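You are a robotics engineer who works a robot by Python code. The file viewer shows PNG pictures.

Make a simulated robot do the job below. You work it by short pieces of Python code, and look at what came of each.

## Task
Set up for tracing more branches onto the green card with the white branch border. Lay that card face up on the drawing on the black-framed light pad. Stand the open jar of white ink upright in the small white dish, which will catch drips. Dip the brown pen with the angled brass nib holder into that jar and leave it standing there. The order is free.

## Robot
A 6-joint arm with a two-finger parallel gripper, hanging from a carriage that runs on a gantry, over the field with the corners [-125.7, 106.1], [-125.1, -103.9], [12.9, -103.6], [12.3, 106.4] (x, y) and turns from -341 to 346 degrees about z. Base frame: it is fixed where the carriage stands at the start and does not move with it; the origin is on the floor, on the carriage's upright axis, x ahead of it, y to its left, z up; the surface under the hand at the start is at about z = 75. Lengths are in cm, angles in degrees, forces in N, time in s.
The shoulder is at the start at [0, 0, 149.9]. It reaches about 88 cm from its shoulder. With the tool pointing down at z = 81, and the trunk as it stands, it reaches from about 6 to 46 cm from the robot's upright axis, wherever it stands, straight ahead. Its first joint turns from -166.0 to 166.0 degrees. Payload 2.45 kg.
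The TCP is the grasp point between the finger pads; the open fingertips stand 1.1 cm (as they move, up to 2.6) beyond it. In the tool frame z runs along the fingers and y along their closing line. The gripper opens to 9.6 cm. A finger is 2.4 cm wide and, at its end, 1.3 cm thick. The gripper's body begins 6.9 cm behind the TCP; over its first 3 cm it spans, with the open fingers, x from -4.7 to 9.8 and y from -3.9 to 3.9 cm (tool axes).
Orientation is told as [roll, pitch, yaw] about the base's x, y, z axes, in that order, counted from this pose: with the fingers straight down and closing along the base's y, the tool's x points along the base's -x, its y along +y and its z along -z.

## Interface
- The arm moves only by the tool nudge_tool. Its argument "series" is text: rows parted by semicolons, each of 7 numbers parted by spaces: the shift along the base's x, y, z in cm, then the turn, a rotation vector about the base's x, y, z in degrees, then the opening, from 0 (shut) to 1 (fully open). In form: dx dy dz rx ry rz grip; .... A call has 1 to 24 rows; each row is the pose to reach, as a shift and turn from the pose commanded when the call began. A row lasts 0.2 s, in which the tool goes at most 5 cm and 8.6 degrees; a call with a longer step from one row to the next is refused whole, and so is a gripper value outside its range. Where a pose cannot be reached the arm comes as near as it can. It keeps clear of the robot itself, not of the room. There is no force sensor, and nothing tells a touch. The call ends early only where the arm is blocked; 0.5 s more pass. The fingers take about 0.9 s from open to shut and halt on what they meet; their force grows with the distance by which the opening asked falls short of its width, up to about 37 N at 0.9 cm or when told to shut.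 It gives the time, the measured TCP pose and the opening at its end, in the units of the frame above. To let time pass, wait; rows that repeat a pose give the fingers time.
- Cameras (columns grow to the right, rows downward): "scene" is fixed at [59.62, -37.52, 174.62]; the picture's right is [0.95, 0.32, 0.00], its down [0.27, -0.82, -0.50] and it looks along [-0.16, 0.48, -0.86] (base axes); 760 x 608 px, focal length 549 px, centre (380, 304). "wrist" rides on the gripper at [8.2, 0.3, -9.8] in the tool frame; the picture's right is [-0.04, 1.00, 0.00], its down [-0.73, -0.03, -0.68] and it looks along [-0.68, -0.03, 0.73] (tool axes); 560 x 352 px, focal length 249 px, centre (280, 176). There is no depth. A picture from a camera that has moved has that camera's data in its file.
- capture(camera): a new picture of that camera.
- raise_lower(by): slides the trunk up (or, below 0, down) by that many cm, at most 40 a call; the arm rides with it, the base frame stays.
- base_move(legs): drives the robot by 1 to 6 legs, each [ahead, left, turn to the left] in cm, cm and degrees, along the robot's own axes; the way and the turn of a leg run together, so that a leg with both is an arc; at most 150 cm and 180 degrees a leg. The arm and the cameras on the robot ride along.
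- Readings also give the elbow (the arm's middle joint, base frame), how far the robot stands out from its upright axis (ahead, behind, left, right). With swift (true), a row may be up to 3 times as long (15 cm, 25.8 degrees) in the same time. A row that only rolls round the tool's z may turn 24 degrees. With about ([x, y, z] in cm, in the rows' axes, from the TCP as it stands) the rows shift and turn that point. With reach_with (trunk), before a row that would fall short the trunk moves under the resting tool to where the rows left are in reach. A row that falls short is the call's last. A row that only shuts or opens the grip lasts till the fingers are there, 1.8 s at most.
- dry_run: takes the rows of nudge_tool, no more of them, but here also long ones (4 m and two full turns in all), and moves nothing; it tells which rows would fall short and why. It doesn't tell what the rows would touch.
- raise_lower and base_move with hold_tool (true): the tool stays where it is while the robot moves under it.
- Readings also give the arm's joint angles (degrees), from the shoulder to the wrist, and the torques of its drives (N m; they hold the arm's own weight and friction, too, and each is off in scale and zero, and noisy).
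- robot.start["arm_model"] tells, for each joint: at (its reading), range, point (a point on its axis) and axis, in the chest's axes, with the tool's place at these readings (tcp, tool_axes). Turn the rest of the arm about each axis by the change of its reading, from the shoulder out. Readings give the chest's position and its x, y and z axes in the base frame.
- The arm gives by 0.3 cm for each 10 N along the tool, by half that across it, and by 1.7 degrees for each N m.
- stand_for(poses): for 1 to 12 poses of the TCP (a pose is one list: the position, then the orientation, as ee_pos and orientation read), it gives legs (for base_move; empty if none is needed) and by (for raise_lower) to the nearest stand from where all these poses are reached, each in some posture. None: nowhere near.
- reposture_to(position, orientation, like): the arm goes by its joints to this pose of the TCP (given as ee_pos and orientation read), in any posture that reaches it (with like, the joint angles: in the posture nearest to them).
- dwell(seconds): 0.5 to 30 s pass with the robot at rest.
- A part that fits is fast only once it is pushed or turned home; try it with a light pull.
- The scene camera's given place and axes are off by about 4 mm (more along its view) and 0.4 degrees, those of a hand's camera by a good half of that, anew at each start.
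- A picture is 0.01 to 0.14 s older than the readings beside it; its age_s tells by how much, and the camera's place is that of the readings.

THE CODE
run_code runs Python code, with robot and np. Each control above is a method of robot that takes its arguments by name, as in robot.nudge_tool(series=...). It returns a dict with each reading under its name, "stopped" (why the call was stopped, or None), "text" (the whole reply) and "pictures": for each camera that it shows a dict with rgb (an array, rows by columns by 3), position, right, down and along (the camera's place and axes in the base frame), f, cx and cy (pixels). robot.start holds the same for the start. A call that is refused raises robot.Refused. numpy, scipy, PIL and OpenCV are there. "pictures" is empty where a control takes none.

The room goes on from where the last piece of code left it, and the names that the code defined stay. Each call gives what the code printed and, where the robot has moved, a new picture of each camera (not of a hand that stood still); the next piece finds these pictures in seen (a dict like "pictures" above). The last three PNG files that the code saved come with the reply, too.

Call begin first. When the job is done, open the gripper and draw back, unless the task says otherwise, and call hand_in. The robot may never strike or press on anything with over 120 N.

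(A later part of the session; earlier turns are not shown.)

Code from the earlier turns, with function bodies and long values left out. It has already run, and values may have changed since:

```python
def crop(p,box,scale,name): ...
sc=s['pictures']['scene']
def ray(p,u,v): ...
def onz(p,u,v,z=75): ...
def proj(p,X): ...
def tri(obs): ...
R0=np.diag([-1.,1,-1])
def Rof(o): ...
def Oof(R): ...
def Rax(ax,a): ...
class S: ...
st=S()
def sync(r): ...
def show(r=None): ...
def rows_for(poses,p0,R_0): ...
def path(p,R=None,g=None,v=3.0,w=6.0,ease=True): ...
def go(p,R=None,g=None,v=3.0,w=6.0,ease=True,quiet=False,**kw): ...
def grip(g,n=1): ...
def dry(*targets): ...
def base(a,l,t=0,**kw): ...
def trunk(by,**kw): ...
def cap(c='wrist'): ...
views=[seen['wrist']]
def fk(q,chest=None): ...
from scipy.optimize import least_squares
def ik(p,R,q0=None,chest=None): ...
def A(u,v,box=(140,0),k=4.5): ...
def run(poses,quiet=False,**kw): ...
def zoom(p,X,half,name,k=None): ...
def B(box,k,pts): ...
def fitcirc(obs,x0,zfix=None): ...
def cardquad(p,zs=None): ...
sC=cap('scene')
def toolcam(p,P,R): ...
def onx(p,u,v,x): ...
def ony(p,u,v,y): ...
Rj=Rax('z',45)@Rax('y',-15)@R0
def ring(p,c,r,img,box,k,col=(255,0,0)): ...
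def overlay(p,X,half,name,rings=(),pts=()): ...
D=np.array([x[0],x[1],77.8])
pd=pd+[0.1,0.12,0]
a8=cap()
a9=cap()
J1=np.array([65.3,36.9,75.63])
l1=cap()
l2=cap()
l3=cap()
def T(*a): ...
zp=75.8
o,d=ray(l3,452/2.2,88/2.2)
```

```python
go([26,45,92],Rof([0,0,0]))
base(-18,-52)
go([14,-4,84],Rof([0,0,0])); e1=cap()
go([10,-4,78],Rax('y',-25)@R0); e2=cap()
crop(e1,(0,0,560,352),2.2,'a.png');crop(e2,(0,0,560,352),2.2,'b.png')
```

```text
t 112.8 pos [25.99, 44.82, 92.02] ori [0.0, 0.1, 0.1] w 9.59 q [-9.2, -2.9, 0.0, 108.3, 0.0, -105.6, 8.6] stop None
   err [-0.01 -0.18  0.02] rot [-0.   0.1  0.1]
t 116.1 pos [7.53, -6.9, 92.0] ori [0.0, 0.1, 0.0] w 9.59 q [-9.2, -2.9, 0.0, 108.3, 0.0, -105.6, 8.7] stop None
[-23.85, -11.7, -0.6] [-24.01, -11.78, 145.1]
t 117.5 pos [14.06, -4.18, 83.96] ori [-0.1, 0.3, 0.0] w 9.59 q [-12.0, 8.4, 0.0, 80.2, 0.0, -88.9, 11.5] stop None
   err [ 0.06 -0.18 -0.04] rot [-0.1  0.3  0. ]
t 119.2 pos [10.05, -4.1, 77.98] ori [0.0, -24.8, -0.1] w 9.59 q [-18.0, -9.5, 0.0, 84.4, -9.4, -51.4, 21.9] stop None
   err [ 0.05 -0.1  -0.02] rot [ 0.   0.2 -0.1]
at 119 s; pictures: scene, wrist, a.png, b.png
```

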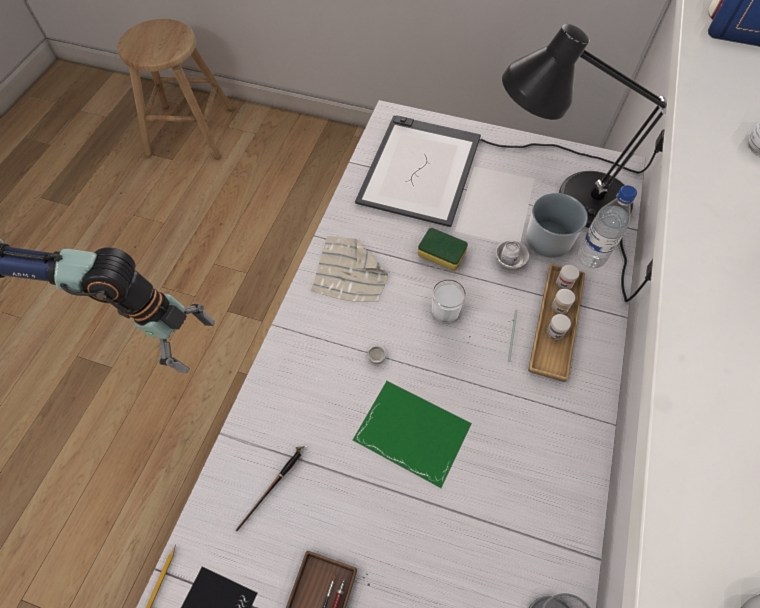

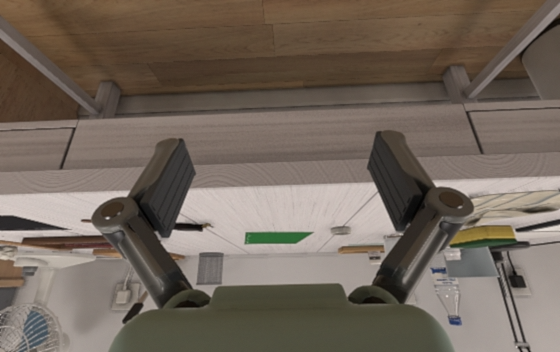

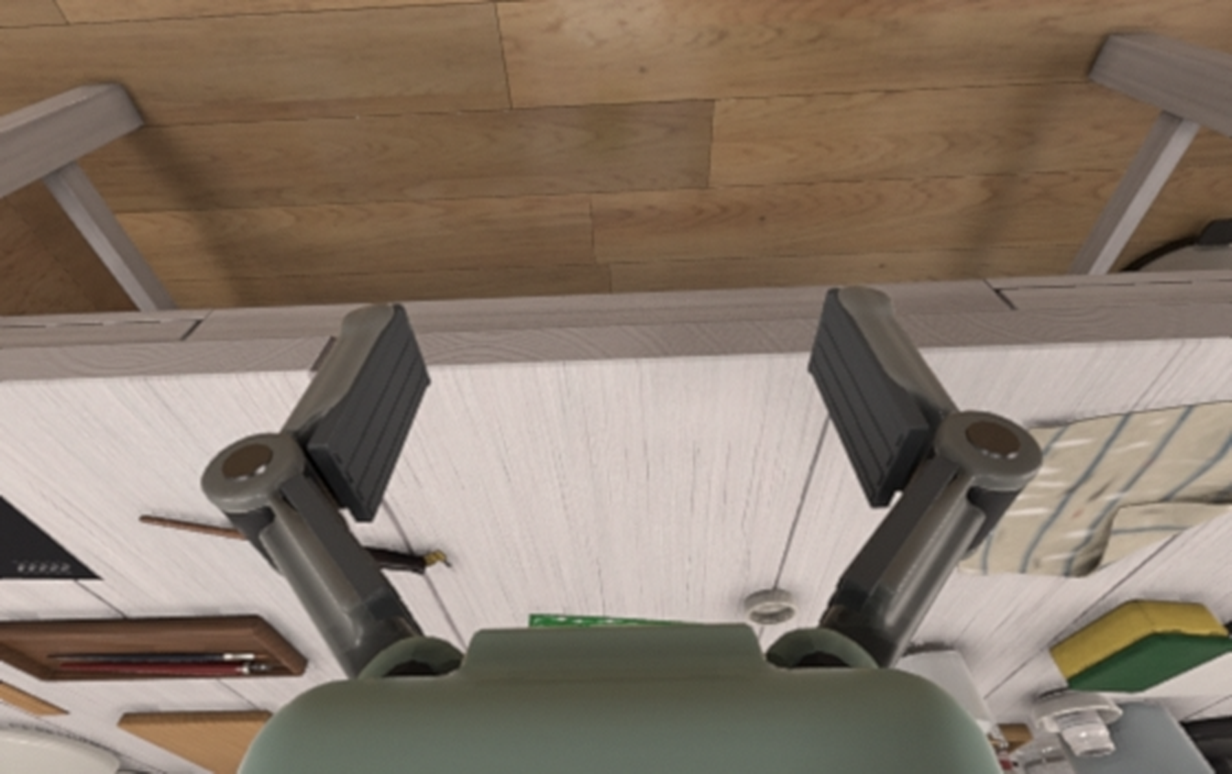

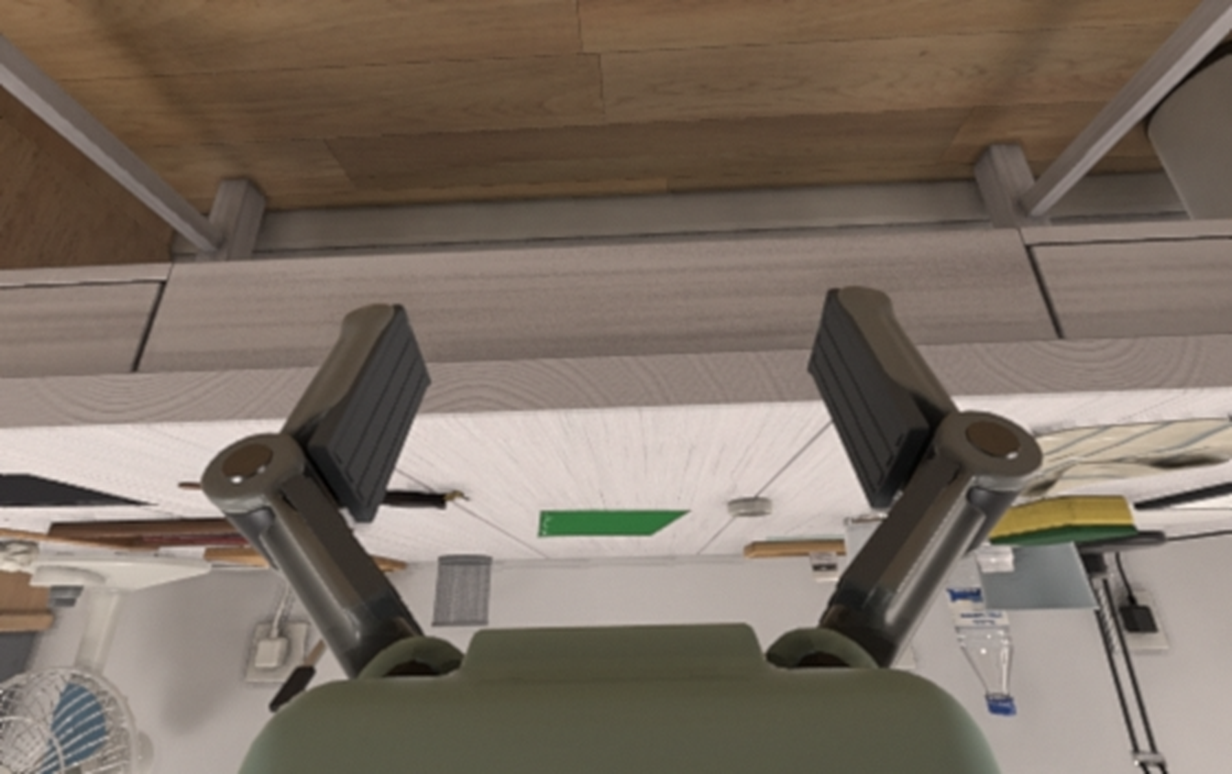

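```python
for u,v in [(0,379),(600,360),(1200,340)]: print('edge',onz(e1,u/2.2,v/2.2,75))
go([12,-4,88],Rof([0,0,0]))
base(33,-8)
trunk(-6,hold_tool=True)
Rc=Rof([0,0,80])
pc=np.array([55.9,-5.4,77.25])
go(pc+[0,0,7],Rc,g=0.6)
c1=cap()
def probe(p,zs,thr=0.08,verbose=True):
    for z in zs:
        r=go([p[0],p[1],z],ease=False,quiet=True)
        e=np.array(r['ee_pos'])-st.p
        if verbose: print(round(z,2),r['ee_pos'],e,r['orientation'],r['joint torques'],r['grip_width'])
        if e[2]>thr: break
    return r
go(pc+[0,0,1.2],v=1.5)
r=probe(pc,[77.8,77.55,77.35,77.2,77.05,76.9,76.8],thr=0.22)
```

```text
edge [ 21.58 -33.12  75.  ]
edge [21.51 -5.25 75.  ]
edge [21.39 20.87 75.  ]
t 120.9 pos [12.18, -4.1, 88.03] ori [0.1, -0.1, 0.0] w 9.59 q [-12.5, 4.4, 0.0, 92.6, 0.1, -96.8, 12.0] stop None
   err [ 0.18 -0.1   0.03] rot [ 0.1 -0.1  0. ]
t 123.3 pos [44.94, -12.36, 88.14] ori [0.1, -0.1, 0.0] w 9.59 q [-12.6, 4.4, 0.0, 92.7, 0.1, -97.0, 12.0] stop None
[8.78, -20.46, -1.0] [8.86, -20.19, 144.97]
t 124.9 pos [44.96, -12.5, 88.13] ori [0.1, -0.1, 0.0] w 9.59 q [-12.6, 5.4, 0.0, 103.0, 0.1, -108.2, 12.0] stop None
[8.88, -20.22, 139.06]
t 129.1 pos [55.91, -5.38, 84.19] ori [-0.1, 0.3, 80.1] w 5.81 q [-18.1, 26.3, 0.0, 65.7, -0.1, -92.1, -62.6] stop None
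   err [ 0.01  0.02 -0.06] rot [-0.31 -0.05  0.1 ]
t 130.6 pos [56.03, -5.31, 78.4] ori [-0.1, 0.3, 80.1] w 5.81 q [-18.1, 29.0, 0.0, 50.1, -0.1, -79.2, -62.5] stop None
   err [ 0.13  0.09 -0.05] rot [-0.31 -0.05  0.1 ]
77.8 [55.78, -5.41, 77.7] [-0.12 -0.01 -0.1 ] [-0.1, 0.3, 80.1] [0.42, 16.86, -0.01, 4.53, -0.1, 0.1, -0.11] 5.81
77.55 [55.85, -5.36, 77.44] [-0.05  0.04 -0.11] [-0.1, 0.3, 80.1] [0.39, 16.58, -0.05, 4.97, -0.07, 0.03, -0.11] 5.81
77.35 [55.88, -5.35, 77.33] [-0.02  0.05 -0.02] [-0.1, 0.3, 80.1] [0.48, 15.84, -0.14, 4.34, -0.04, 0.29, -0.14] 5.81
77.2 [55.9, -5.35, 77.32] [0.   0.05 0.12] [-0.1, 0.2, 80.1] [0.83, 15.46, -0.02, 4.01, -0.05, 0.44, -0.14] 5.84
77.05 [55.93, -5.36, 77.31] [0.03 0.04 0.26] [0.0, 0.2, 80.1] [0.72, 14.66, -0.02, 3.66, -0.04, 0.67, -0.14] 5.88
at 133 s; pictures: scene, wrist
```

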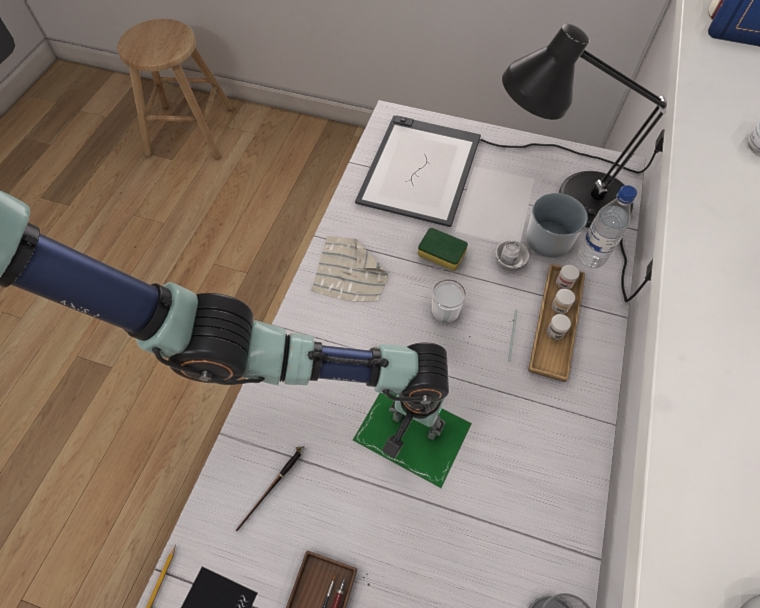

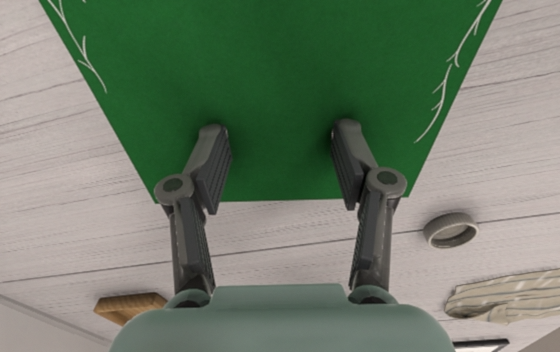

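```python
go([51,-4.8,77.05],v=0.8)
print(st.r['joint torques'])
```

```text
t 135.0 pos [51.24, -4.78, 77.29] ori [-0.3, 0.0, 80.1] w 5.86 q [-20.7, 19.8, 0.0, 62.8, -0.1, -82.3, -59.9] stop None
   err [0.24 0.02 0.24] rot [-0.05 -0.3   0.1 ]
[-0.53, 10.4, -0.15, 2.85, 0.24, -0.3, -0.15]
at 135 s; pictures: scene, wrist
```

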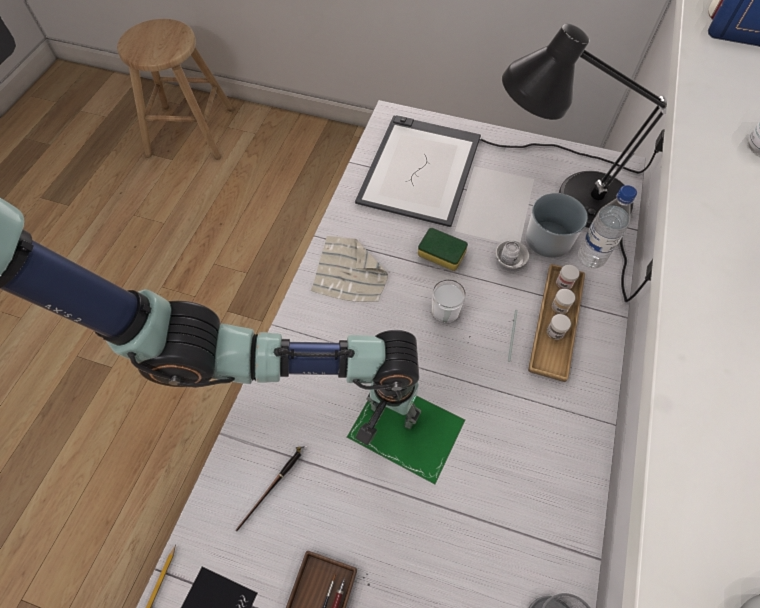

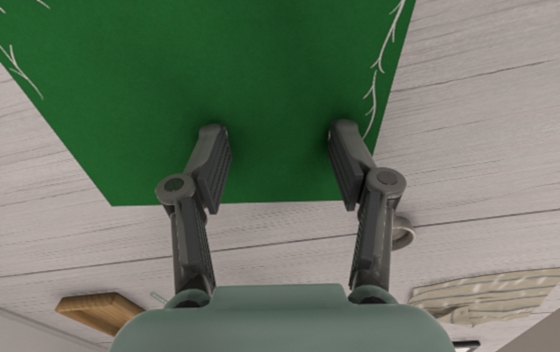

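```python
from scipy import ndimage as ndi
CW,CH=18.0,13.2
def edgepts(p):
    im=p['rgb'].astype(float); gsc=(im[...,1]-0.5*(im[...,0]+im[...,2]))/(im.sum(2)/3+8)
    m=gsc>0.28
    m=ndi.binary_closing(m,iterations=2); m=ndi.binary_fill_holes(m)
    lab,n=ndi.label(m); 
    return m,lab,n,im
def cardfit(p,x0,z=75.03,size=False,verbose=True):
    m,lab,n,im=edgepts(p)
    red=im[...,0]
    from skimage import measure
    return None
def cardfit(p,x0,z=75.03,size=False,verbose=True):
    im=p['rgb'].astype(float); H,W=im.shape[:2]
    red=im[...,0]; gs=(im[...,1]-0.5*(im[...,0]+im[...,2]))/(im.sum(2)/3+8)
    x=np.array(list(x0)[:3]+[CW,CH],float)
    for rng in (4.0,1.5,0.8):
        c,s_=np.cos(np.radians(x[2])),np.sin(np.radians(x[2])); ax=np.array([c,s_]); ay=np.array([-s_,c])
        obs=[]
        for si,(nrm,tan,h,l) in enumerate([(ax,ay,x[3]/2,x[4]/2),(-ax,ay,x[3]/2,x[4]/2),(ay,ax,x[4]/2,x[3]/2),(-ay,ax,x[4]/2,x[3]/2)]):
            for t in np.linspace(-l+0.8,l-0.8,30):
                ds=np.arange(-rng,rng,0.03); P=x[:2]+tan*t+np.outer(h+ds,nrm); P3=np.c_[P,np.full(len(P),z)]-p['position']
                zz=P3@p['along']
                if (zz<1).any(): continue
                u=p['cx']+p['f']*(P3@p['right'])/zz-.5; v=p['cy']+p['f']*(P3@p['down'])/zz-.5
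                ok=(u>1)&(u<W-2)&(v>1)&(v<H-2)
                if ok.sum()<20: continue
                u,v,P=u[ok],v[ok],P[ok]
                g=ndi.map_coordinates(gs,[v,u],order=1); rd=ndi.map_coordinates(red,[v,u],order=1)
                gi=np.where(g>0.3)[0]
                if len(gi)<3: continue
                i=gi[-1]; step=np.hypot(u[1]-u[0],v[1]-v[0]); k=int(2.5/step)+1
                if i+k>=len(u) or i-k<0: continue
                if rd[i+k]<115: continue
                th=(rd[i+k]+min(rd[i-k:i+1]))/2
                j=i+k
                while j>0 and rd[j]>th: j-=1
                obs.append((si,P[j]+0.015*nrm))
        if len(obs)<8: print('few',len(obs)); return x
        si=np.array([o[0] for o in obs]); PP=np.array([o[1] for o in obs]); xi=x.copy()
        def f(y):
            c,s_=np.cos(np.radians(y[2])),np.sin(np.radians(y[2])); d=PP-y[:2]; a=d@[c,s_]; b=d@[-s_,c]
            w,h=(y[3],y[4]) if size else (CW,CH)
            return np.r_[np.choose(si,[a-w/2,-a-w/2,b-h/2,-b-h/2]),0.001*(y-xi)]
        r=least_squares(f,x,loss='cauchy',f_scale=0.3 if rng>2 else 0.1); x=r.x
    if verbose: print('card',x[:5 if size else 3],'n',np.bincount(si,minlength=4),'med',round(np.median(np.abs(r.fun)),3))
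    return x
x=cardfit(sC,[55.6,-6.8,-10],size=True); x=cardfit(views[0],[55.6,-6.8,-10],size=True); x=cardfit(c1,[55.6,-6.8,-10],size=True)
cardfit(seen['wrist'],[54.3,-6.6,-10]); cardfit(seen['scene'],[54.3,-6.6,-10])
```

```text
card [ 55.69  -6.58 -10.07  17.95  13.38] n [30 29 30 29] med 0.007
card [ 55.81  -6.88 -10.44  18.14  13.47] n [25 30 30 28] med 0.008
card [ 55.7   -6.74 -10.33  18.3   13.24] n [26 25 20  0] med 0.004
card [54.96 -6.38 -9.9 ] n [24 19 21  0] med 0.02
card [54.44 -6.38 -9.48] n [30 17 17 29] med 0.031
at 135 s; pictures: none, as the robot has not moved
```

```python
CW,CH=18.15,13.35
go([51,-4.8,78.5],v=0.8)
go([59,-5.8,78.5],v=2)
cx=cardfit(cap(),[54.4,-6.4,-9.6])
def stroke(d,z,v=0.5):
    global cx
    p0=st.p.copy(); go([p0[0],p0[1],z],v=0.4,ease=False,quiet=True)
    a=np.array(st.r['ee_pos']); c0=cardfit(cap(),cx,verbose=False)
    r=go([p0[0]+d[0],p0[1]+d[1],z],v=v,quiet=True)
    c1_=cardfit(cap(),c0+np.r_[d[0]/2,d[1]/2,0,0,0],verbose=False); cx=c1_
    print('z',z,'tcp',a,'->',r['ee_pos'],'card',c0[:3],'moved',(c1_-c0)[:3],r['joint torques'],r['grip_width'])
stroke([-2,0.3],77.25)
stroke([-2,0.3],77.15)
stroke([-2,0.3],76.85)
```

```text
t 136.0 pos [50.98, -4.74, 78.59] ori [0.1, 0.1, 80.2] w 5.76 q [-20.7, 19.1, 0.0, 66.0, 0.0, -85.3, -60.0] stop None
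   err [-0.02  0.06  0.09] rot [-0.08  0.12  0.2 ]
t 137.7 pos [58.9, -5.75, 78.56] ori [0.2, 0.1, 80.2] w 5.76 q [-16.5, 37.8, 0.0, 34.5, 0.0, -72.5, -64.1] stop None
   err [-0.1   0.05  0.06] rot [-0.06  0.21  0.2 ]
card [54.24 -6.24 -9.6 ] n [15 22 21  0] med 0.023
z 77.25 tcp [59.   -5.77 77.17] -> [57.21, -5.51, 77.48] card [54.5  -6.52 -9.44] moved [-0.52  0.32  0.19] [-0.56, 13.39, -0.03, 3.16, 0.1, -0.2, -0.1] 5.81
z 77.15 tcp [57.16 -5.43 77.37] -> [55.11, -5.08, 77.33] card [53.96 -6.18 -9.24] moved [-0.51 -0.1   0.12] [-0.1, 12.96, 0.04, 3.09, 0.06, -0.12, -0.14] 5.81
z 76.85 tcp [55.15 -5.09 77.29] -> [53.36, -4.79, 77.29] card [53.46 -6.12 -9.35] moved [-0.3  -0.04  0.15] [-0.79, 8.05, -0.08, 1.13, 0.3, -0.61, -0.13] 5.86
at 144 s; pictures: scene, wrist
```

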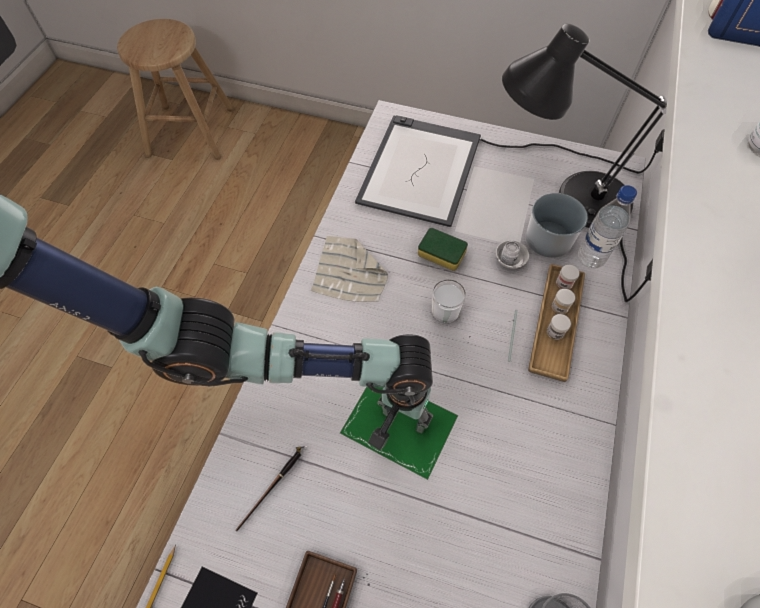

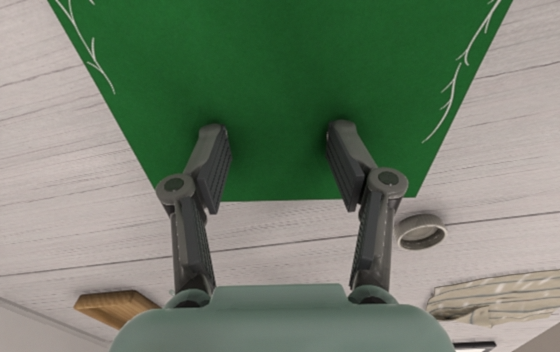

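```python
go([53.3,-4.8,79],v=0.8)
go([53.3,-4.8,85],v=2)
cx=cardfit(cap(),cx)
Rh=np.array([[0,1,0],[0,0,1],[1,0,0]],float).T   # x_tool=+y, y_tool=+z, z_tool=+x
print(Oof(Rh),np.linalg.det(Rh))
def tryik(p,R,chest,q0=(0,10,0,60,0,20,90)):
    best=[]
    for q in [q0,(0,10,0,60,0,20,-90),(-50,20,0,70,80,-50,0),(-50,20,0,70,-80,-50,0),(-50,20,0,70,60,40,0),(-50,20,0,70,-60,40,0)]:
        qq,e=ik(np.array(p,float),R,q,chest)
        if e<0.05 and not any(np.abs(qq-b).max()<2 for b in best): best.append(qq)
    for b in best: pts=fk(b,chest)[2]; print('   ',b.round(0),'elbow',pts[3].round(0),'wrist',pts[5].round(0))
    if not best: print('    none')
for ch in [(-30,-5,120),(-30,-5,112),(-25,-5,130)]:
    print('pick',ch); tryik([17,-4,75],Rh,ch)
for ch in [(5,0,125),(12,-12,125),(0,15,125)]:
  for pit in (15,50):
    print('side',ch,pit); tryik([38.8,46,80],Rax('z',90)@Rax('y',pit)@Rh,ch)
for ch in [(-20,55,125)]:
  for pit in (15,50):
    print('front',ch,pit); tryik([31,55.7,80],Rax('y',pit)@Rh,ch)
```

```text
t 145.2 pos [53.29, -4.63, 79.05] ori [0.2, 0.1, 80.1] w 5.77 q [-19.7, 23.3, 0.0, 60.5, 0.0, -83.9, -60.9] stop None
   err [-0.01  0.17  0.05] rot [-0.06  0.21  0.1 ]
t 146.6 pos [53.28, -4.7, 85.04] ori [0.2, 0.1, 80.1] w 5.77 q [-19.8, 21.8, 0.0, 74.2, 0.0, -96.1, -60.9] stop None
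   err [-0.02  0.1   0.04] rot [-0.06  0.21  0.1 ]
card [52.94 -6.13 -9.59] n [26 24 20  0] med 0.053
[ 90.   0. -90.] 1.0
pick (-30, -5, 120)
    [ -2. -13.   0.  91.  11.  12.  79.] elbow [-34.  -5.  85.] wrist [-5. -4. 75.]
pick (-30, -5, 112)
    [ -2. -15.   0. 108. -35.  -4. 125.] elbow [-36.  -5.  77.] wrist [-5. -4. 75.]
    [ -2. -15.   0. 108. 145.   4. -55.] elbow [-36.  -5.  77.] wrist [-5. -4. 75.]
pick (-25, -5, 130)
    [ -3. -12.   0.  69.   5.  33.  86.] elbow [-29.  -5.  95.] wrist [-5. -4. 75.]
side (5, 0, 125) 15
    [-36.  13.   0.  73.  74. -54.   6.] elbow [14.  7. 91.] wrist [39. 25. 86.]
side (5, 0, 125) 50
    [-43.  21.   0.  83.  29. -76.  43.] elbow [17. 11. 93.] wrist [39. 32. 97.]
side (12, -12, 125) 15
    [-54.  20.   0.  63.  74. -36.   9.] elbow [21.  1. 93.] wrist [39. 25. 86.]
side (12, -12, 125) 50
    [-59.  30.   0.  69.  22. -65.  55.] elbow [23.  6. 96.] wrist [39. 32. 97.]
side (0, 15, 125) 15
    [-14.  10.   0.  77.  75. -76.   1.] elbow [ 9. 17. 91.] wrist [39. 25. 86.]
side (0, 15, 125) 50
    [-23.  14.   0.  93.  36. -89.  29.] elbow [11. 20. 92.] wrist [39. 32. 97.]
front (-20, 55, 125) 15
    [ -1.  -7.   0.  97.  -5. -15.  95.] elbow [-21.  55.  89.] wrist [10. 56. 86.]
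front (-20, 55, 125) 50
    [ -1.   5.   0. 104.  -1. -70.  91.] elbow [-13.  55.  90.] wrist [17. 56. 97.]
at 147 s; pictures: scene, wrist
```

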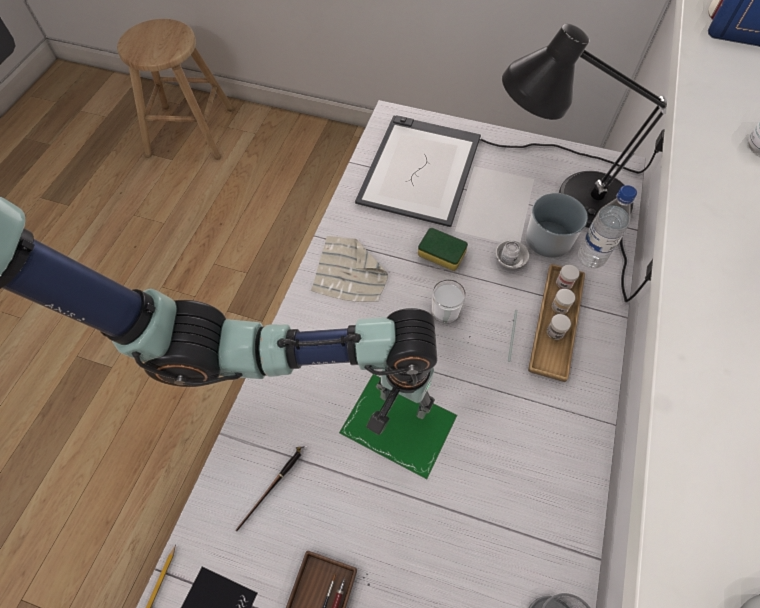

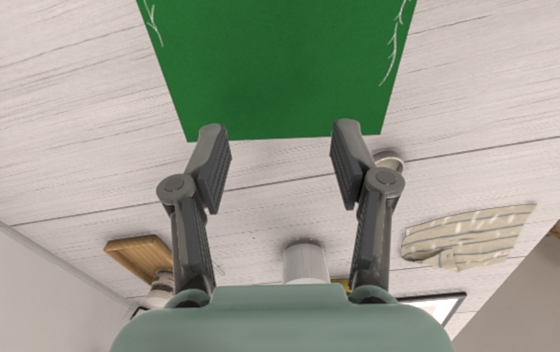

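```python
base(2.5,2,hold_tool=True)
trunk(-3,hold_tool=True)
def Rpush(yaw): return Rax('z',yaw)@Rax('y',-5)@R0
a=np.radians(cx[2]); ax=np.array([np.cos(a),np.sin(a)])
pp=cx[:2]+ax*(CW/2+1.2+0.7)
go([pp[0],pp[1],82],Rpush(cx[2]),g=0.7)
go([pp[0],pp[1],78],v=1.5)
r=probe(pp,[77.6,77.4,77.25,77.1,76.95,76.8,76.65],thr=0.15)
zc=st.p[2]
cx=cardfit(cap('scene'),cx)
pp2=pp-ax*4
go([pp2[0],pp2[1],zc],v=0.5)
cx=cardfit(cap('scene'),cx-np.r_[ax*3,0,0,0])
```

```text
t 147.9 pos [53.2, -4.77, 84.92] ori [0.2, 0.1, 80.1] w 5.77 q [-18.4, 16.5, 0.0, 82.1, 0.0, -98.7, -62.3] stop None
[11.25, -18.07, -0.6] [11.23, -18.1, 139.05]
t 148.8 pos [53.17, -4.77, 84.94] ori [0.1, 0.1, 80.1] w 5.77 q [-18.4, 16.8, 0.0, 87.2, 0.0, -104.1, -62.3] stop None
[11.2, -18.3, 136.08]
t 153.4 pos [63.7, -8.01, 81.87] ori [-0.2, -4.8, -9.4] w 6.64 q [-12.4, 31.2, 0.0, 58.6, -1.9, -85.3, 21.3] stop None
   err [-0.06 -0.05 -0.13] rot [-0.16  0.23  0.17]
t 154.7 pos [63.79, -7.9, 78.02] ori [-0.2, -4.8, -9.4] w 6.64 q [-12.4, 33.2, 0.0, 47.6, -2.0, -76.4, 21.6] stop None
   err [0.03 0.06 0.02] rot [-0.16  0.23  0.17]
77.6 [63.76, -8.12, 77.71] [-0.   -0.16  0.11] [-0.1, -4.8, -9.4] [0.36, 17.24, -0.12, 5.07, -0.11, 0.06, -0.13] 6.64
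77.4 [63.67, -8.11, 77.47] [-0.09 -0.15  0.07] [-0.2, -4.8, -9.2] [0.47, 18.08, -0.1, 5.05, -0.09, 0.17, -0.11] 6.64
77.25 [63.73, -8.06, 77.2] [-0.03 -0.1  -0.05] [-0.2, -4.8, -9.2] [0.42, 18.14, 0.01, 4.92, -0.1, 0.18, -0.12] 6.64
77.1 [63.75, -8.07, 77.15] [-0.01 -0.11  0.05] [-0.1, -4.8, -9.2] [0.82, 17.34, -0.05, 4.36, -0.08, 0.34, -0.13] 6.64
76.95 [63.99, -8.03, 77.15] [ 0.23 -0.07  0.2 ] [-0.1, -4.8, -9.2] [0.1, 16.72, -0.04, 4.26, -0.15, 0.5, -0.05] 6.73
card [52.87 -5.99 -9.51] n [10 16  0 29] med 0.019
t 159.9 pos [60.17, -7.25, 77.27] ori [0.0, -5.2, -9.4] w 6.73 q [-14.1, 25.0, 0.0, 59.7, -2.0, -80.0, 23.2] stop None
   err [0.35 0.04 0.32] rot [-0.03 -0.2   0.19]
card [50.24 -5.55 -9.17] n [ 3 15  0 30] med 0.013
at 160 s; pictures: scene, wrist
```

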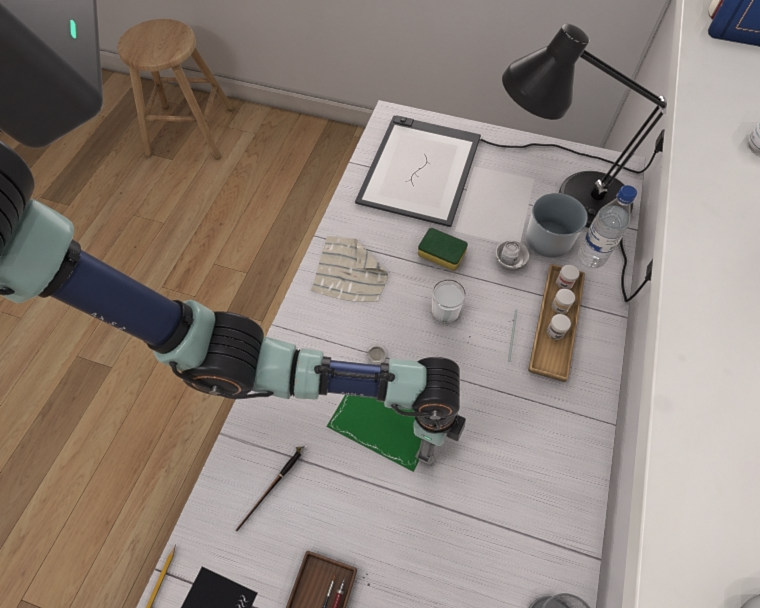

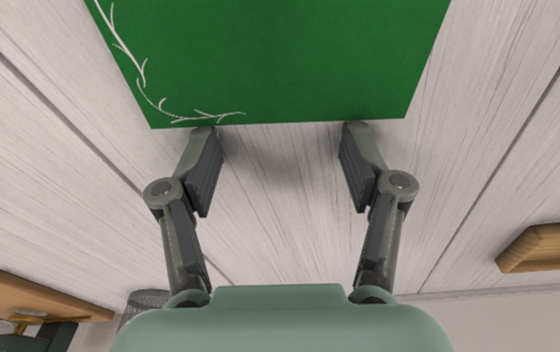

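```python
yaw=-9.6
def pusharc(L,dyaw,z,step=0.7):
    global yaw
    n=int(np.ceil(L/step)); P=st.p[:2].copy(); poses=[]
    for i in range(n):
        yaw+=dyaw/n; a=np.radians(yaw); P=P-np.array([np.cos(a),np.sin(a)])*L/n
        poses.append((np.r_[P,z],Rpush(yaw),st.g))
    run(poses)
dry(([36,-5.3,77.2],Rpush(0)))
for L,dy in [(7,3),(7,3.3)]:
    pusharc(L,dy,77.0)
    a=np.radians(yaw); c=np.array(st.r['ee_pos'][:2])-np.array([np.cos(a),np.sin(a)])*10.1
    cx=cardfit(cap('scene'),[c[0],c[1],yaw]); cardfit(cap(),[c[0],c[1],yaw]); print('exp',c,yaw,st.r['joint torques'])
```

```text
every row is in reach
t 162.2 pos [53.13, -6.37, 77.29] ori [0.0, -5.3, -6.9] w 6.73 q [-17.6, 12.3, 0.0, 78.6, -2.2, -86.0, 24.0] stop None
   err [ 0.24 -0.04  0.29] rot [-0.04 -0.3  -0.3 ]
card [43.23 -4.78 -6.45] n [ 2 14  0 29] med 0.002
card [43.18 -5.41 -6.35] n [22  0  8  9] med 0.007
exp [43.1  -5.21] -6.599999999999997 [-0.73, 8.56, 0.02, 3.61, 0.27, -0.22, -0.07]
t 164.6 pos [46.21, -5.81, 77.16] ori [0.0, -5.3, -3.3] w 6.73 q [-21.6, 1.5, 0.0, 92.2, -2.2, -88.9, 24.4] stop None
   err [ 0.3  -0.07  0.16] rot [-0.02 -0.3  -0.  ]
card [36.26 -4.49 -3.11] n [ 1 14  0 28] med 0.003
card [36.26 -4.97 -2.9 ] n [20  0  8  9] med 0.009
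exp [36.13 -5.23] -3.2999999999999963 [-0.5, 4.86, -0.02, 3.51, 0.24, -0.46, -0.08]
at 165 s; pictures: scene, wrist
```

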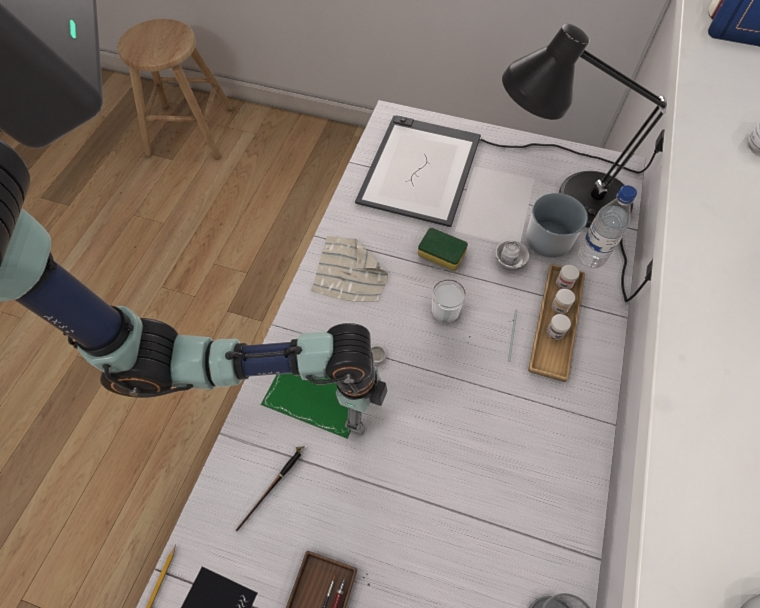

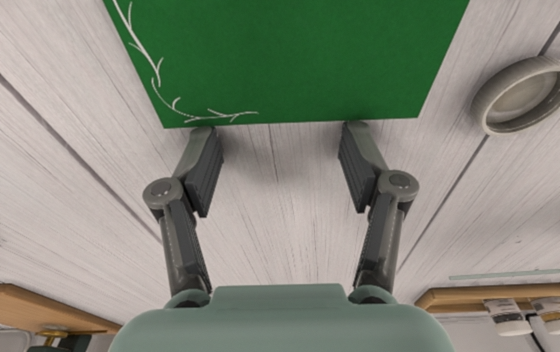

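```python
pusharc(6,3.1,77.0)
pusharc(4,0,77.0,step=0.5)
go(st.p+[1.0,0,1.0],v=0.5)
go(st.p+[0,0,6],v=1.5)
base(-14,0,hold_tool=True)
trunk(8,hold_tool=True)
go([22,-5,88],Rof([0,0,0]),g=1.0)
k1=cap()
cx=cardfit(cap('scene'),[26.3,-5,0]); cx=cardfit(k1,cx)
crop(k1,(0,0,560,352),2.2,'a.png')
```

```text
t 166.8 pos [40.15, -5.65, 77.18] ori [0.0, -5.2, -0.3] w 6.73 q [-26.0, -7.5, 0.0, 101.7, -2.3, -89.5, 25.6] stop None
   err [ 0.23 -0.07  0.18] rot [-0.  -0.2 -0.1]
t 168.8 pos [36.04, -5.6, 77.07] ori [0.0, -5.2, -0.3] w 6.73 q [-29.8, -13.1, 0.0, 106.8, -2.6, -89.2, 29.4] stop None
   err [ 0.12 -0.04  0.07] rot [-0.  -0.2 -0.1]
t 169.9 pos [36.94, -5.66, 77.95] ori [-0.2, -5.1, -0.3] w 6.67 q [-28.8, -11.8, 0.0, 107.2, -2.5, -91.0, 28.4] stop None
   err [ 0.02 -0.1  -0.05] rot [-0.2  -0.1  -0.12]
t 171.3 pos [36.87, -5.52, 83.96] ori [0.0, -5.2, -0.3] w 6.67 q [-28.8, -11.2, 0.0, 117.9, -2.6, -102.1, 27.9] stop None
   err [-0.05  0.04 -0.04] rot [-0.  -0.2 -0.1]
t 174.8 pos [36.92, -5.53, 83.91] ori [-0.1, -5.1, -0.4] w 6.67 q [-19.0, 9.5, 0.0, 95.0, -1.7, -99.7, 18.4] stop None
[-2.57, -18.1, -0.9] [-2.73, -18.24, 136.24]
t 176.7 pos [36.92, -5.53, 83.91] ori [-0.1, -5.1, -0.4] w 6.67 q [-19.0, 9.4, 0.0, 80.4, -1.7, -85.0, 18.8] stop None
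[-2.72, -18.13, 144.04]
t 178.5 pos [21.99, -5.12, 88.03] ori [0.1, -0.2, 0.0] w 9.55 q [-28.2, -10.2, 0.0, 110.0, 0.0, -99.6, 27.6] stop None
   err [-0.01 -0.12  0.03] rot [ 0.1 -0.2  0. ]
card [25.97 -4.61  0.03] n [30 20 29 27] med 0.033
card [26.13 -4.74  0.  ] n [30  0 29 30] med 0.053
at 178 s; pictures: scene, wrist, a.png
```

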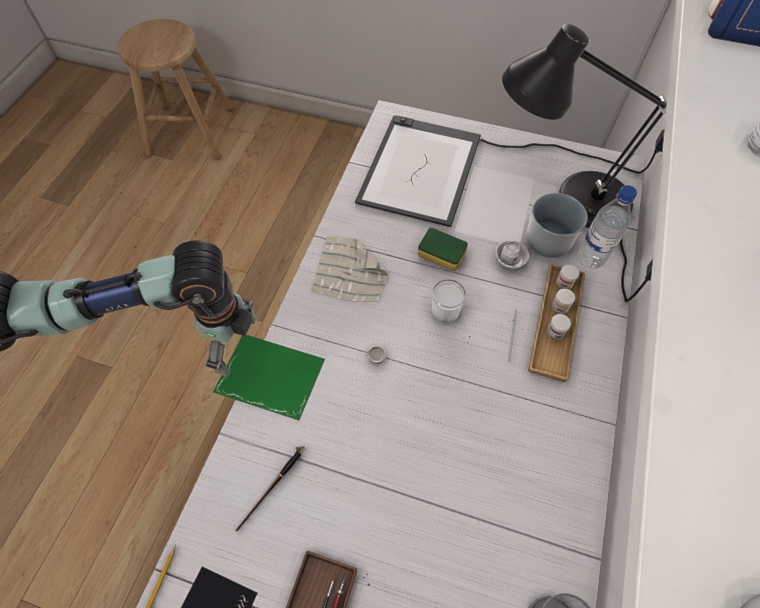

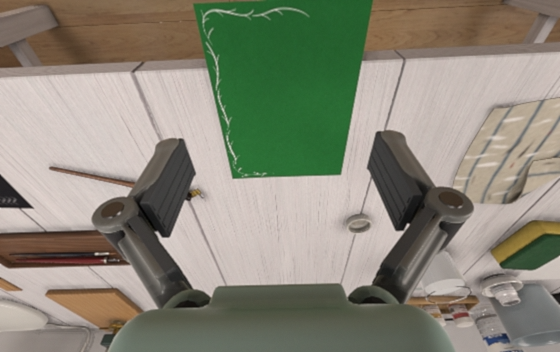

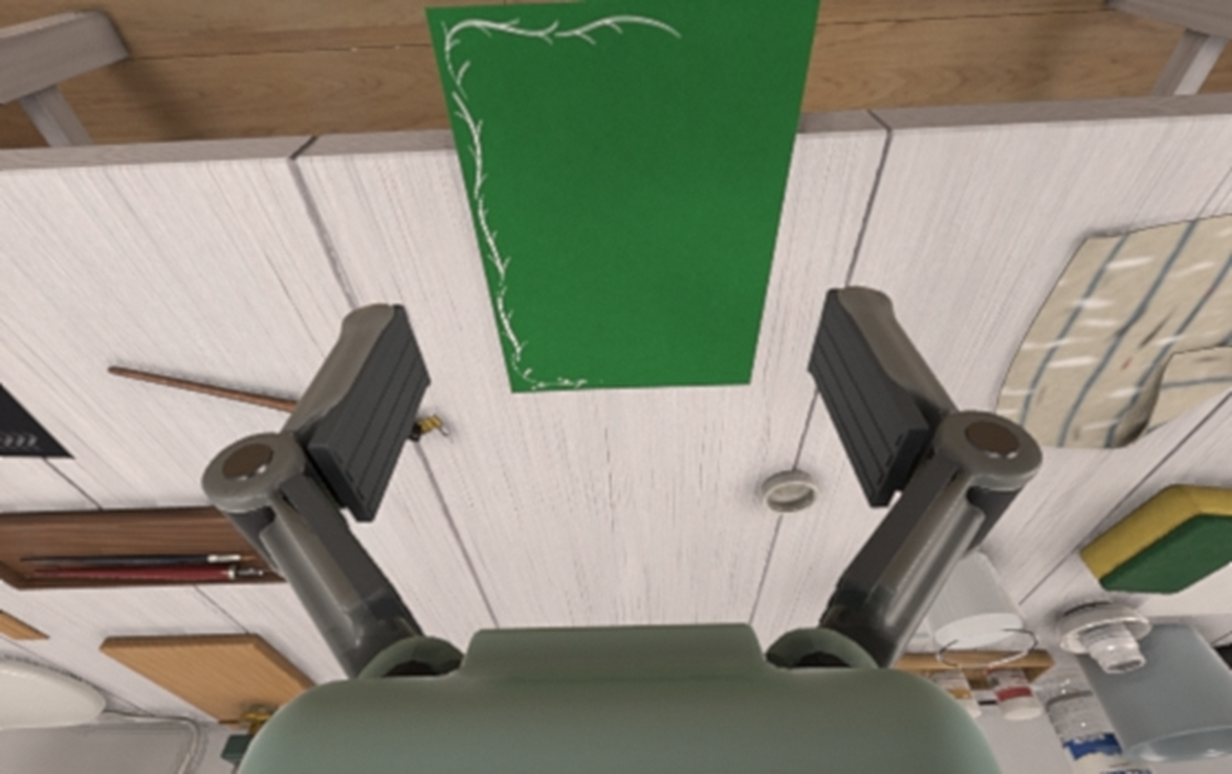

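```python
for ch in [(-25,-4.75,106),(-30,-4.75,106),(-35,-4.75,106),(-40,-4.75,106),(-20,-4.75,106)]:
    print('pick',ch); 
    for x in (9,16.75): tryik([x,-4.75,75],Rh,ch)
print(st.r['text'])
```

```text
pick (-25, -4.75, 106)
    [ -0. -38.   0. 133.  -0.  -5.  90.] elbow [-44.  -5.  76.] wrist [-13.  -5.  75.]
    [ -0. -24.   0. 126.  -0. -12.  90.] elbow [-36.  -5.  72.] wrist [-5. -5. 75.]
pick (-30, -4.75, 106)
    [ -0. -29.   0. 129.  -0. -10.  90.] elbow [-44.  -5.  73.] wrist [-13.  -5.  75.]
    [ -0. -15.   0. 120.  -0. -15.  90.] elbow [-36.  -5.  71.] wrist [-5. -5. 75.]
pick (-35, -4.75, 106)
    [ -0. -20.   0. 123.  -0. -13.  90.] elbow [-44.  -5.  71.] wrist [-13.  -5.  75.]
    [ -0.  -7.   0. 112.  -0. -15.  90.] elbow [-36.  -5.  70.] wrist [-5. -5. 75.]
pick (-40, -4.75, 106)
    [ -0. -11.   0. 117.  -0. -15.  90.] elbow [-43.  -5.  71.] wrist [-13.  -5.  75.]
    [ -0.   1.   0. 104.  -0. -15.  90.] elbow [-36.  -5.  71.] wrist [-5. -5. 75.]
pick (-20, -4.75, 106)
    [ -0. -47.   0. 136.   2.   1.  88.] elbow [-43.  -5.  79.] wrist [-13.  -5.  75.]
    [  0. -47.   0. 136. 164.  -1. -74.] elbow [-43.  -5.  79.] wrist [-13.  -5.  75.]
    [ -0. -33.   0. 131.  -0.  -8.  90.] elbow [-36.  -5.  74.] wrist [-5. -5. 75.]
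t: 178.5
ee_pos: [21.99, -5.12, 88.03]
orientation: [0.1, -0.2, 0.0]
grip_width: 9.55
joint angles: [-28.2, -10.2, 0.0, 110.0, 0.0, -99.6, 27.6]
joint torques: [0.9, 4.88, -0.07, 5.2, -0.01, -0.04, -0.15]
elbow: [-5.21, -19.39, 108.55]
joints allow a turn about the tool's z of: [140.0, -200.0]
trunk travel left (down, up): [-39.6, 20.6]
robot x, y, heading: [-2.58, -18.1, -0.9]
stands out: [32.1, 9.4, 20.2, 9.4]
chest position: [-2.71, -18.12, 144.05]
chest axes: [[1.0, -0.0099, 0.0001], [0.0099, 1.0, 0.0], [-0.0001, 0.0, 1.0]]
at 178 s; pictures: none, as the robot has not moved
```

```python
print(proj(sc,[-45,-5,0]),proj(sc,[-55,-5,0]))
base(-31.3,13.6)
ch=np.array(st.r['chest position'])
y0=-4.75
go([0,y0,94],Rax('y',-20)@R0)
go([7,y0,108],Rax('y',-70)@R0)
Rm=Rax('y',20)@Rh
dry(([7,y0,108],Rm),([8,y0,112.5],Rh))
go([7,y0,108],Rm,w=8)
go([8,y0,112.5],Rh,g=0.3)
trunk(-37.5)
```

```text
[112.95 401.83] [ 87.02 392.89]
t 180.8 pos [-9.22, 8.87, 87.95] ori [0.1, -0.1, -0.1] w 9.55 q [-28.2, -10.2, 0.0, 110.0, 0.1, -99.6, 27.6] stop None
[-34.35, -4.24, -0.6] [-33.97, -4.25, 144.15]
t 182.9 pos [-0.17, -4.8, 94.23] ori [0.1, -19.9, 0.2] w 9.55 q [1.0, -11.6, 0.0, 120.3, 0.6, -88.8, -1.8] stop None
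   err [-0.17 -0.05  0.23] rot [0.09 0.1  0.23]
t 185.8 pos [6.91, -4.88, 108.07] ori [-0.8, -70.1, 0.9] w 9.55 q [1.3, -22.1, 0.0, 129.7, 3.1, -37.4, -3.5] stop None
   err [-0.09 -0.13  0.07] rot [-0.27 -0.1   0.15]
every row is in reach
t 189.3 pos [6.9, -4.91, 108.02] ori [70.2, -0.1, -89.9] w 9.55 q [1.3, -22.2, 0.0, 129.6, 3.1, -37.3, 86.8] stop None
   err [-0.1  -0.16  0.02] rot [-0.1 -0.2  0.1]
t 190.7 pos [7.96, -4.73, 112.7] ori [89.9, 0.0, -90.0] w 2.85 q [1.4, -23.5, 0.0, 125.0, 10.4, -11.8, 79.8] stop None
   err [-0.04  0.02  0.2 ] rot [-0.   0.1  0. ]
t 195.7 pos [7.91, -4.84, 75.04] ori [89.9, 0.0, -90.0] w 2.85 q [1.5, -23.4, 0.0, 124.6, 11.2, -11.5, 79.0] stop None
[-33.99, -4.2, 106.95]
at 196 s; pictures: scene, wrist
```

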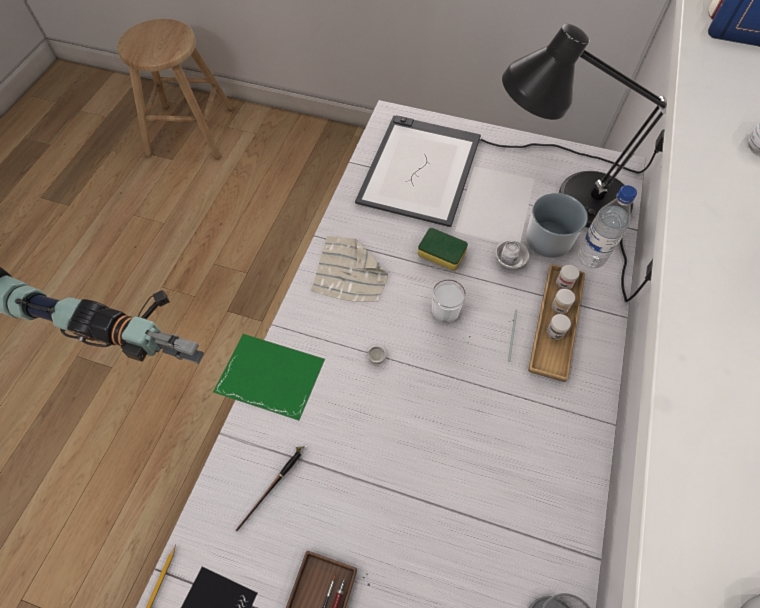

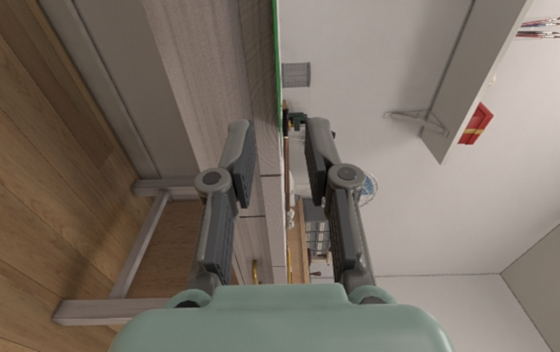

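```python
go([13.5,y0,75.05],Rh,v=1.5)
h0=cap()
go([16.7,y0,75.05],Rh,v=0.8)
h1=cap(); sD=cap('scene')
cardfit(sD,cx)
crop(h1,(200,0,380,200),5,'a.png'); crop(sD,(150,300,350,440),5,'b.png')
print([proj(h1,[17.05,y,75.03]) for y in (1.9,-3.65,-4.75,-11.4)])
```

```text
t 197.2 pos [13.56, -4.79, 75.02] ori [89.9, 0.0, -90.0] w 2.85 q [0.8, -13.9, 0.0, 117.3, 6.6, -13.5, 83.6] stop None
   err [ 0.06 -0.04 -0.03] rot [-0.   0.1  0. ]
t 198.7 pos [16.66, -4.64, 75.11] ori [89.9, 0.0, -90.0] w 2.85 q [0.5, -8.8, 0.0, 112.9, 4.9, -14.2, 85.3] stop None
   err [-0.04  0.11  0.06] rot [0.  0.1 0. ]
card [25.96 -4.61  0.08] n [30 16 30 27] med 0.032
[array([266.54,  13.82]), array([275.07, 143.99]), array([276.18, 161.  ]), array([280.92, 233.39])]
at 199 s; pictures: scene, wrist, a.png, b.png
```

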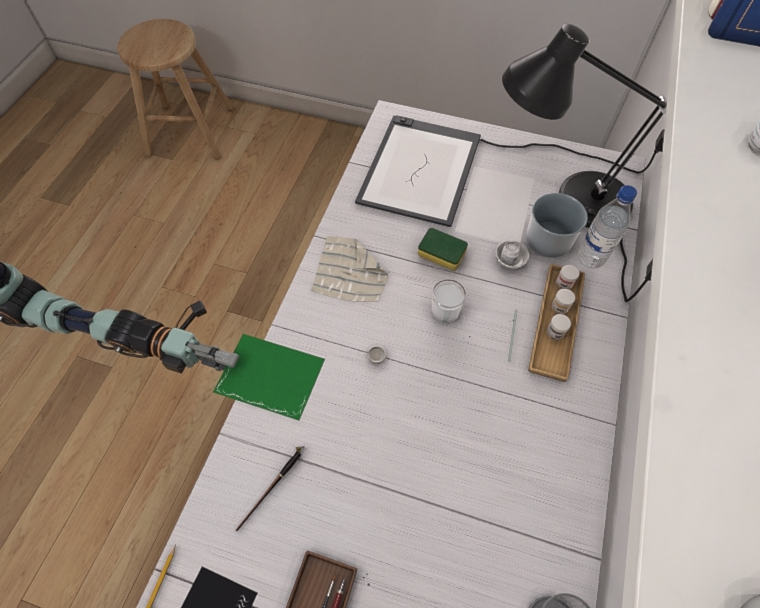

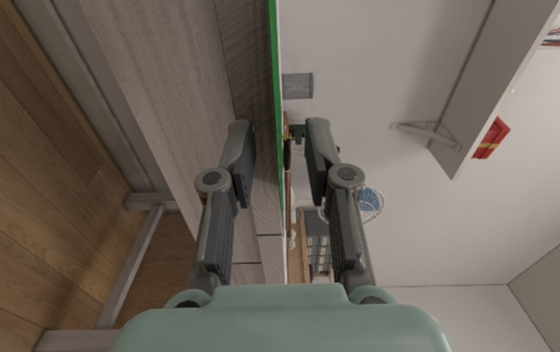

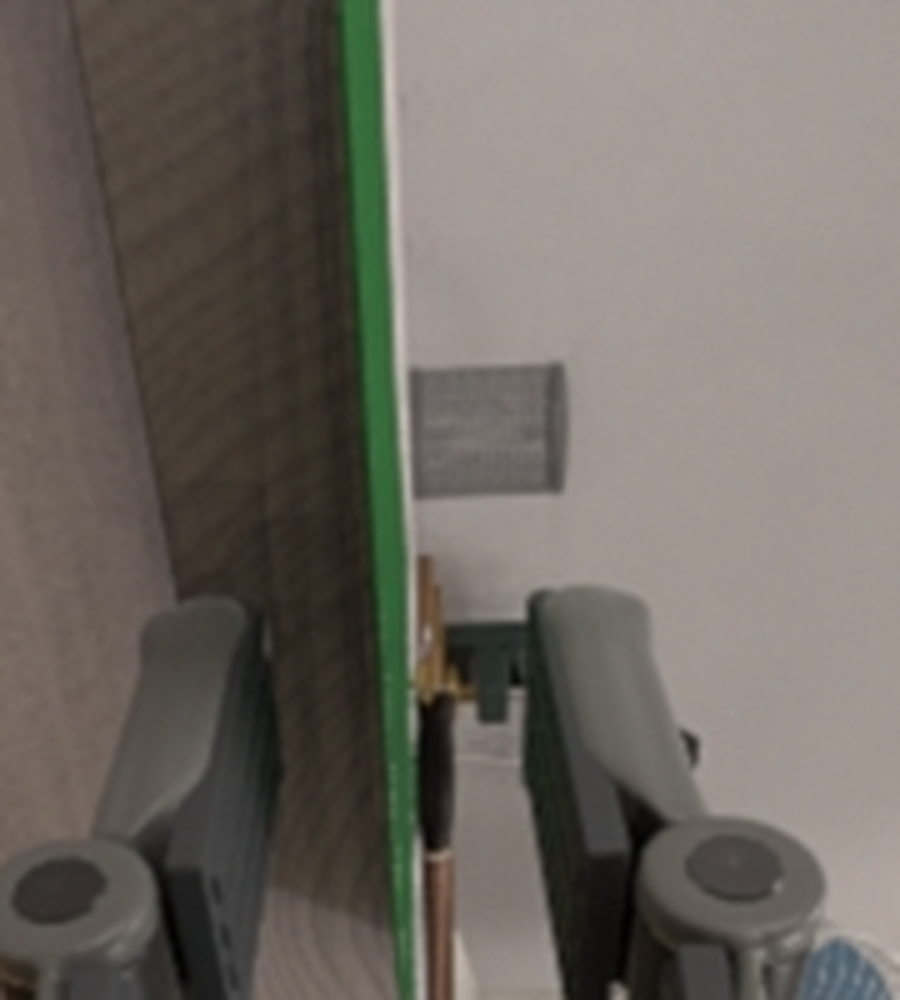

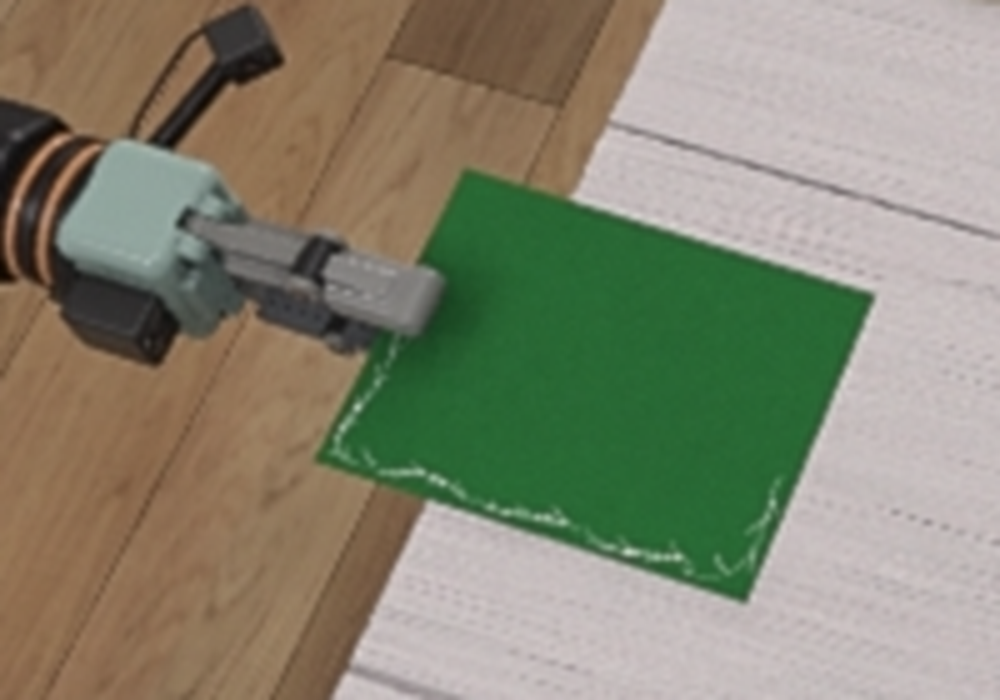

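```python
go([16.7,y0,75.12],Rh,ease=False)
run([(st.p,st.R,g) for g in np.linspace(0.25,0,7)]+[(st.p,st.R,0)]*2)
sE=cap('scene'); cg=cardfit(sE,cx)
Pg=np.array(st.r['ee_pos']); Rg=Rof(st.r['orientation'])
go([16.7,y0,77.5],Rh,v=0.6)
h2=cap(); sF=cap('scene')
cardfit(sF,cx,z=77.45)
crop(h2,(200,0,380,200),5,'a.png'); crop(sF,(150,300,350,440),5,'b.png')
```

```text
t 199.0 pos [16.63, -4.63, 75.11] ori [89.9, 0.0, -90.0] w 2.85 q [0.5, -8.8, 0.0, 112.9, 4.9, -14.2, 85.3] stop None
   err [-0.07  0.12 -0.01] rot [0.  0.1 0. ]
t 202.8 pos [16.63, -4.56, 75.23] ori [89.9, 0.0, -90.0] w 0.05 q [0.5, -8.8, 0.0, 113.1, 4.8, -14.5, 85.3] stop None
   err [-0.07  0.19  0.11] rot [0.  0.1 0. ]
card [25.97 -4.58 -0.14] n [30 22 30 28] med 0.035
t 204.3 pos [16.53, -4.83, 77.54] ori [89.9, 0.0, -90.0] w 0.05 q [0.6, -8.2, 0.0, 117.0, 4.2, -19.0, 86.0] stop None
   err [-0.17 -0.08  0.04] rot [0.  0.1 0. ]
card [26.1  -4.83 -2.55] n [27 14 30 30] med 0.053
at 204 s; pictures: scene, wrist, a.png, b.png
```

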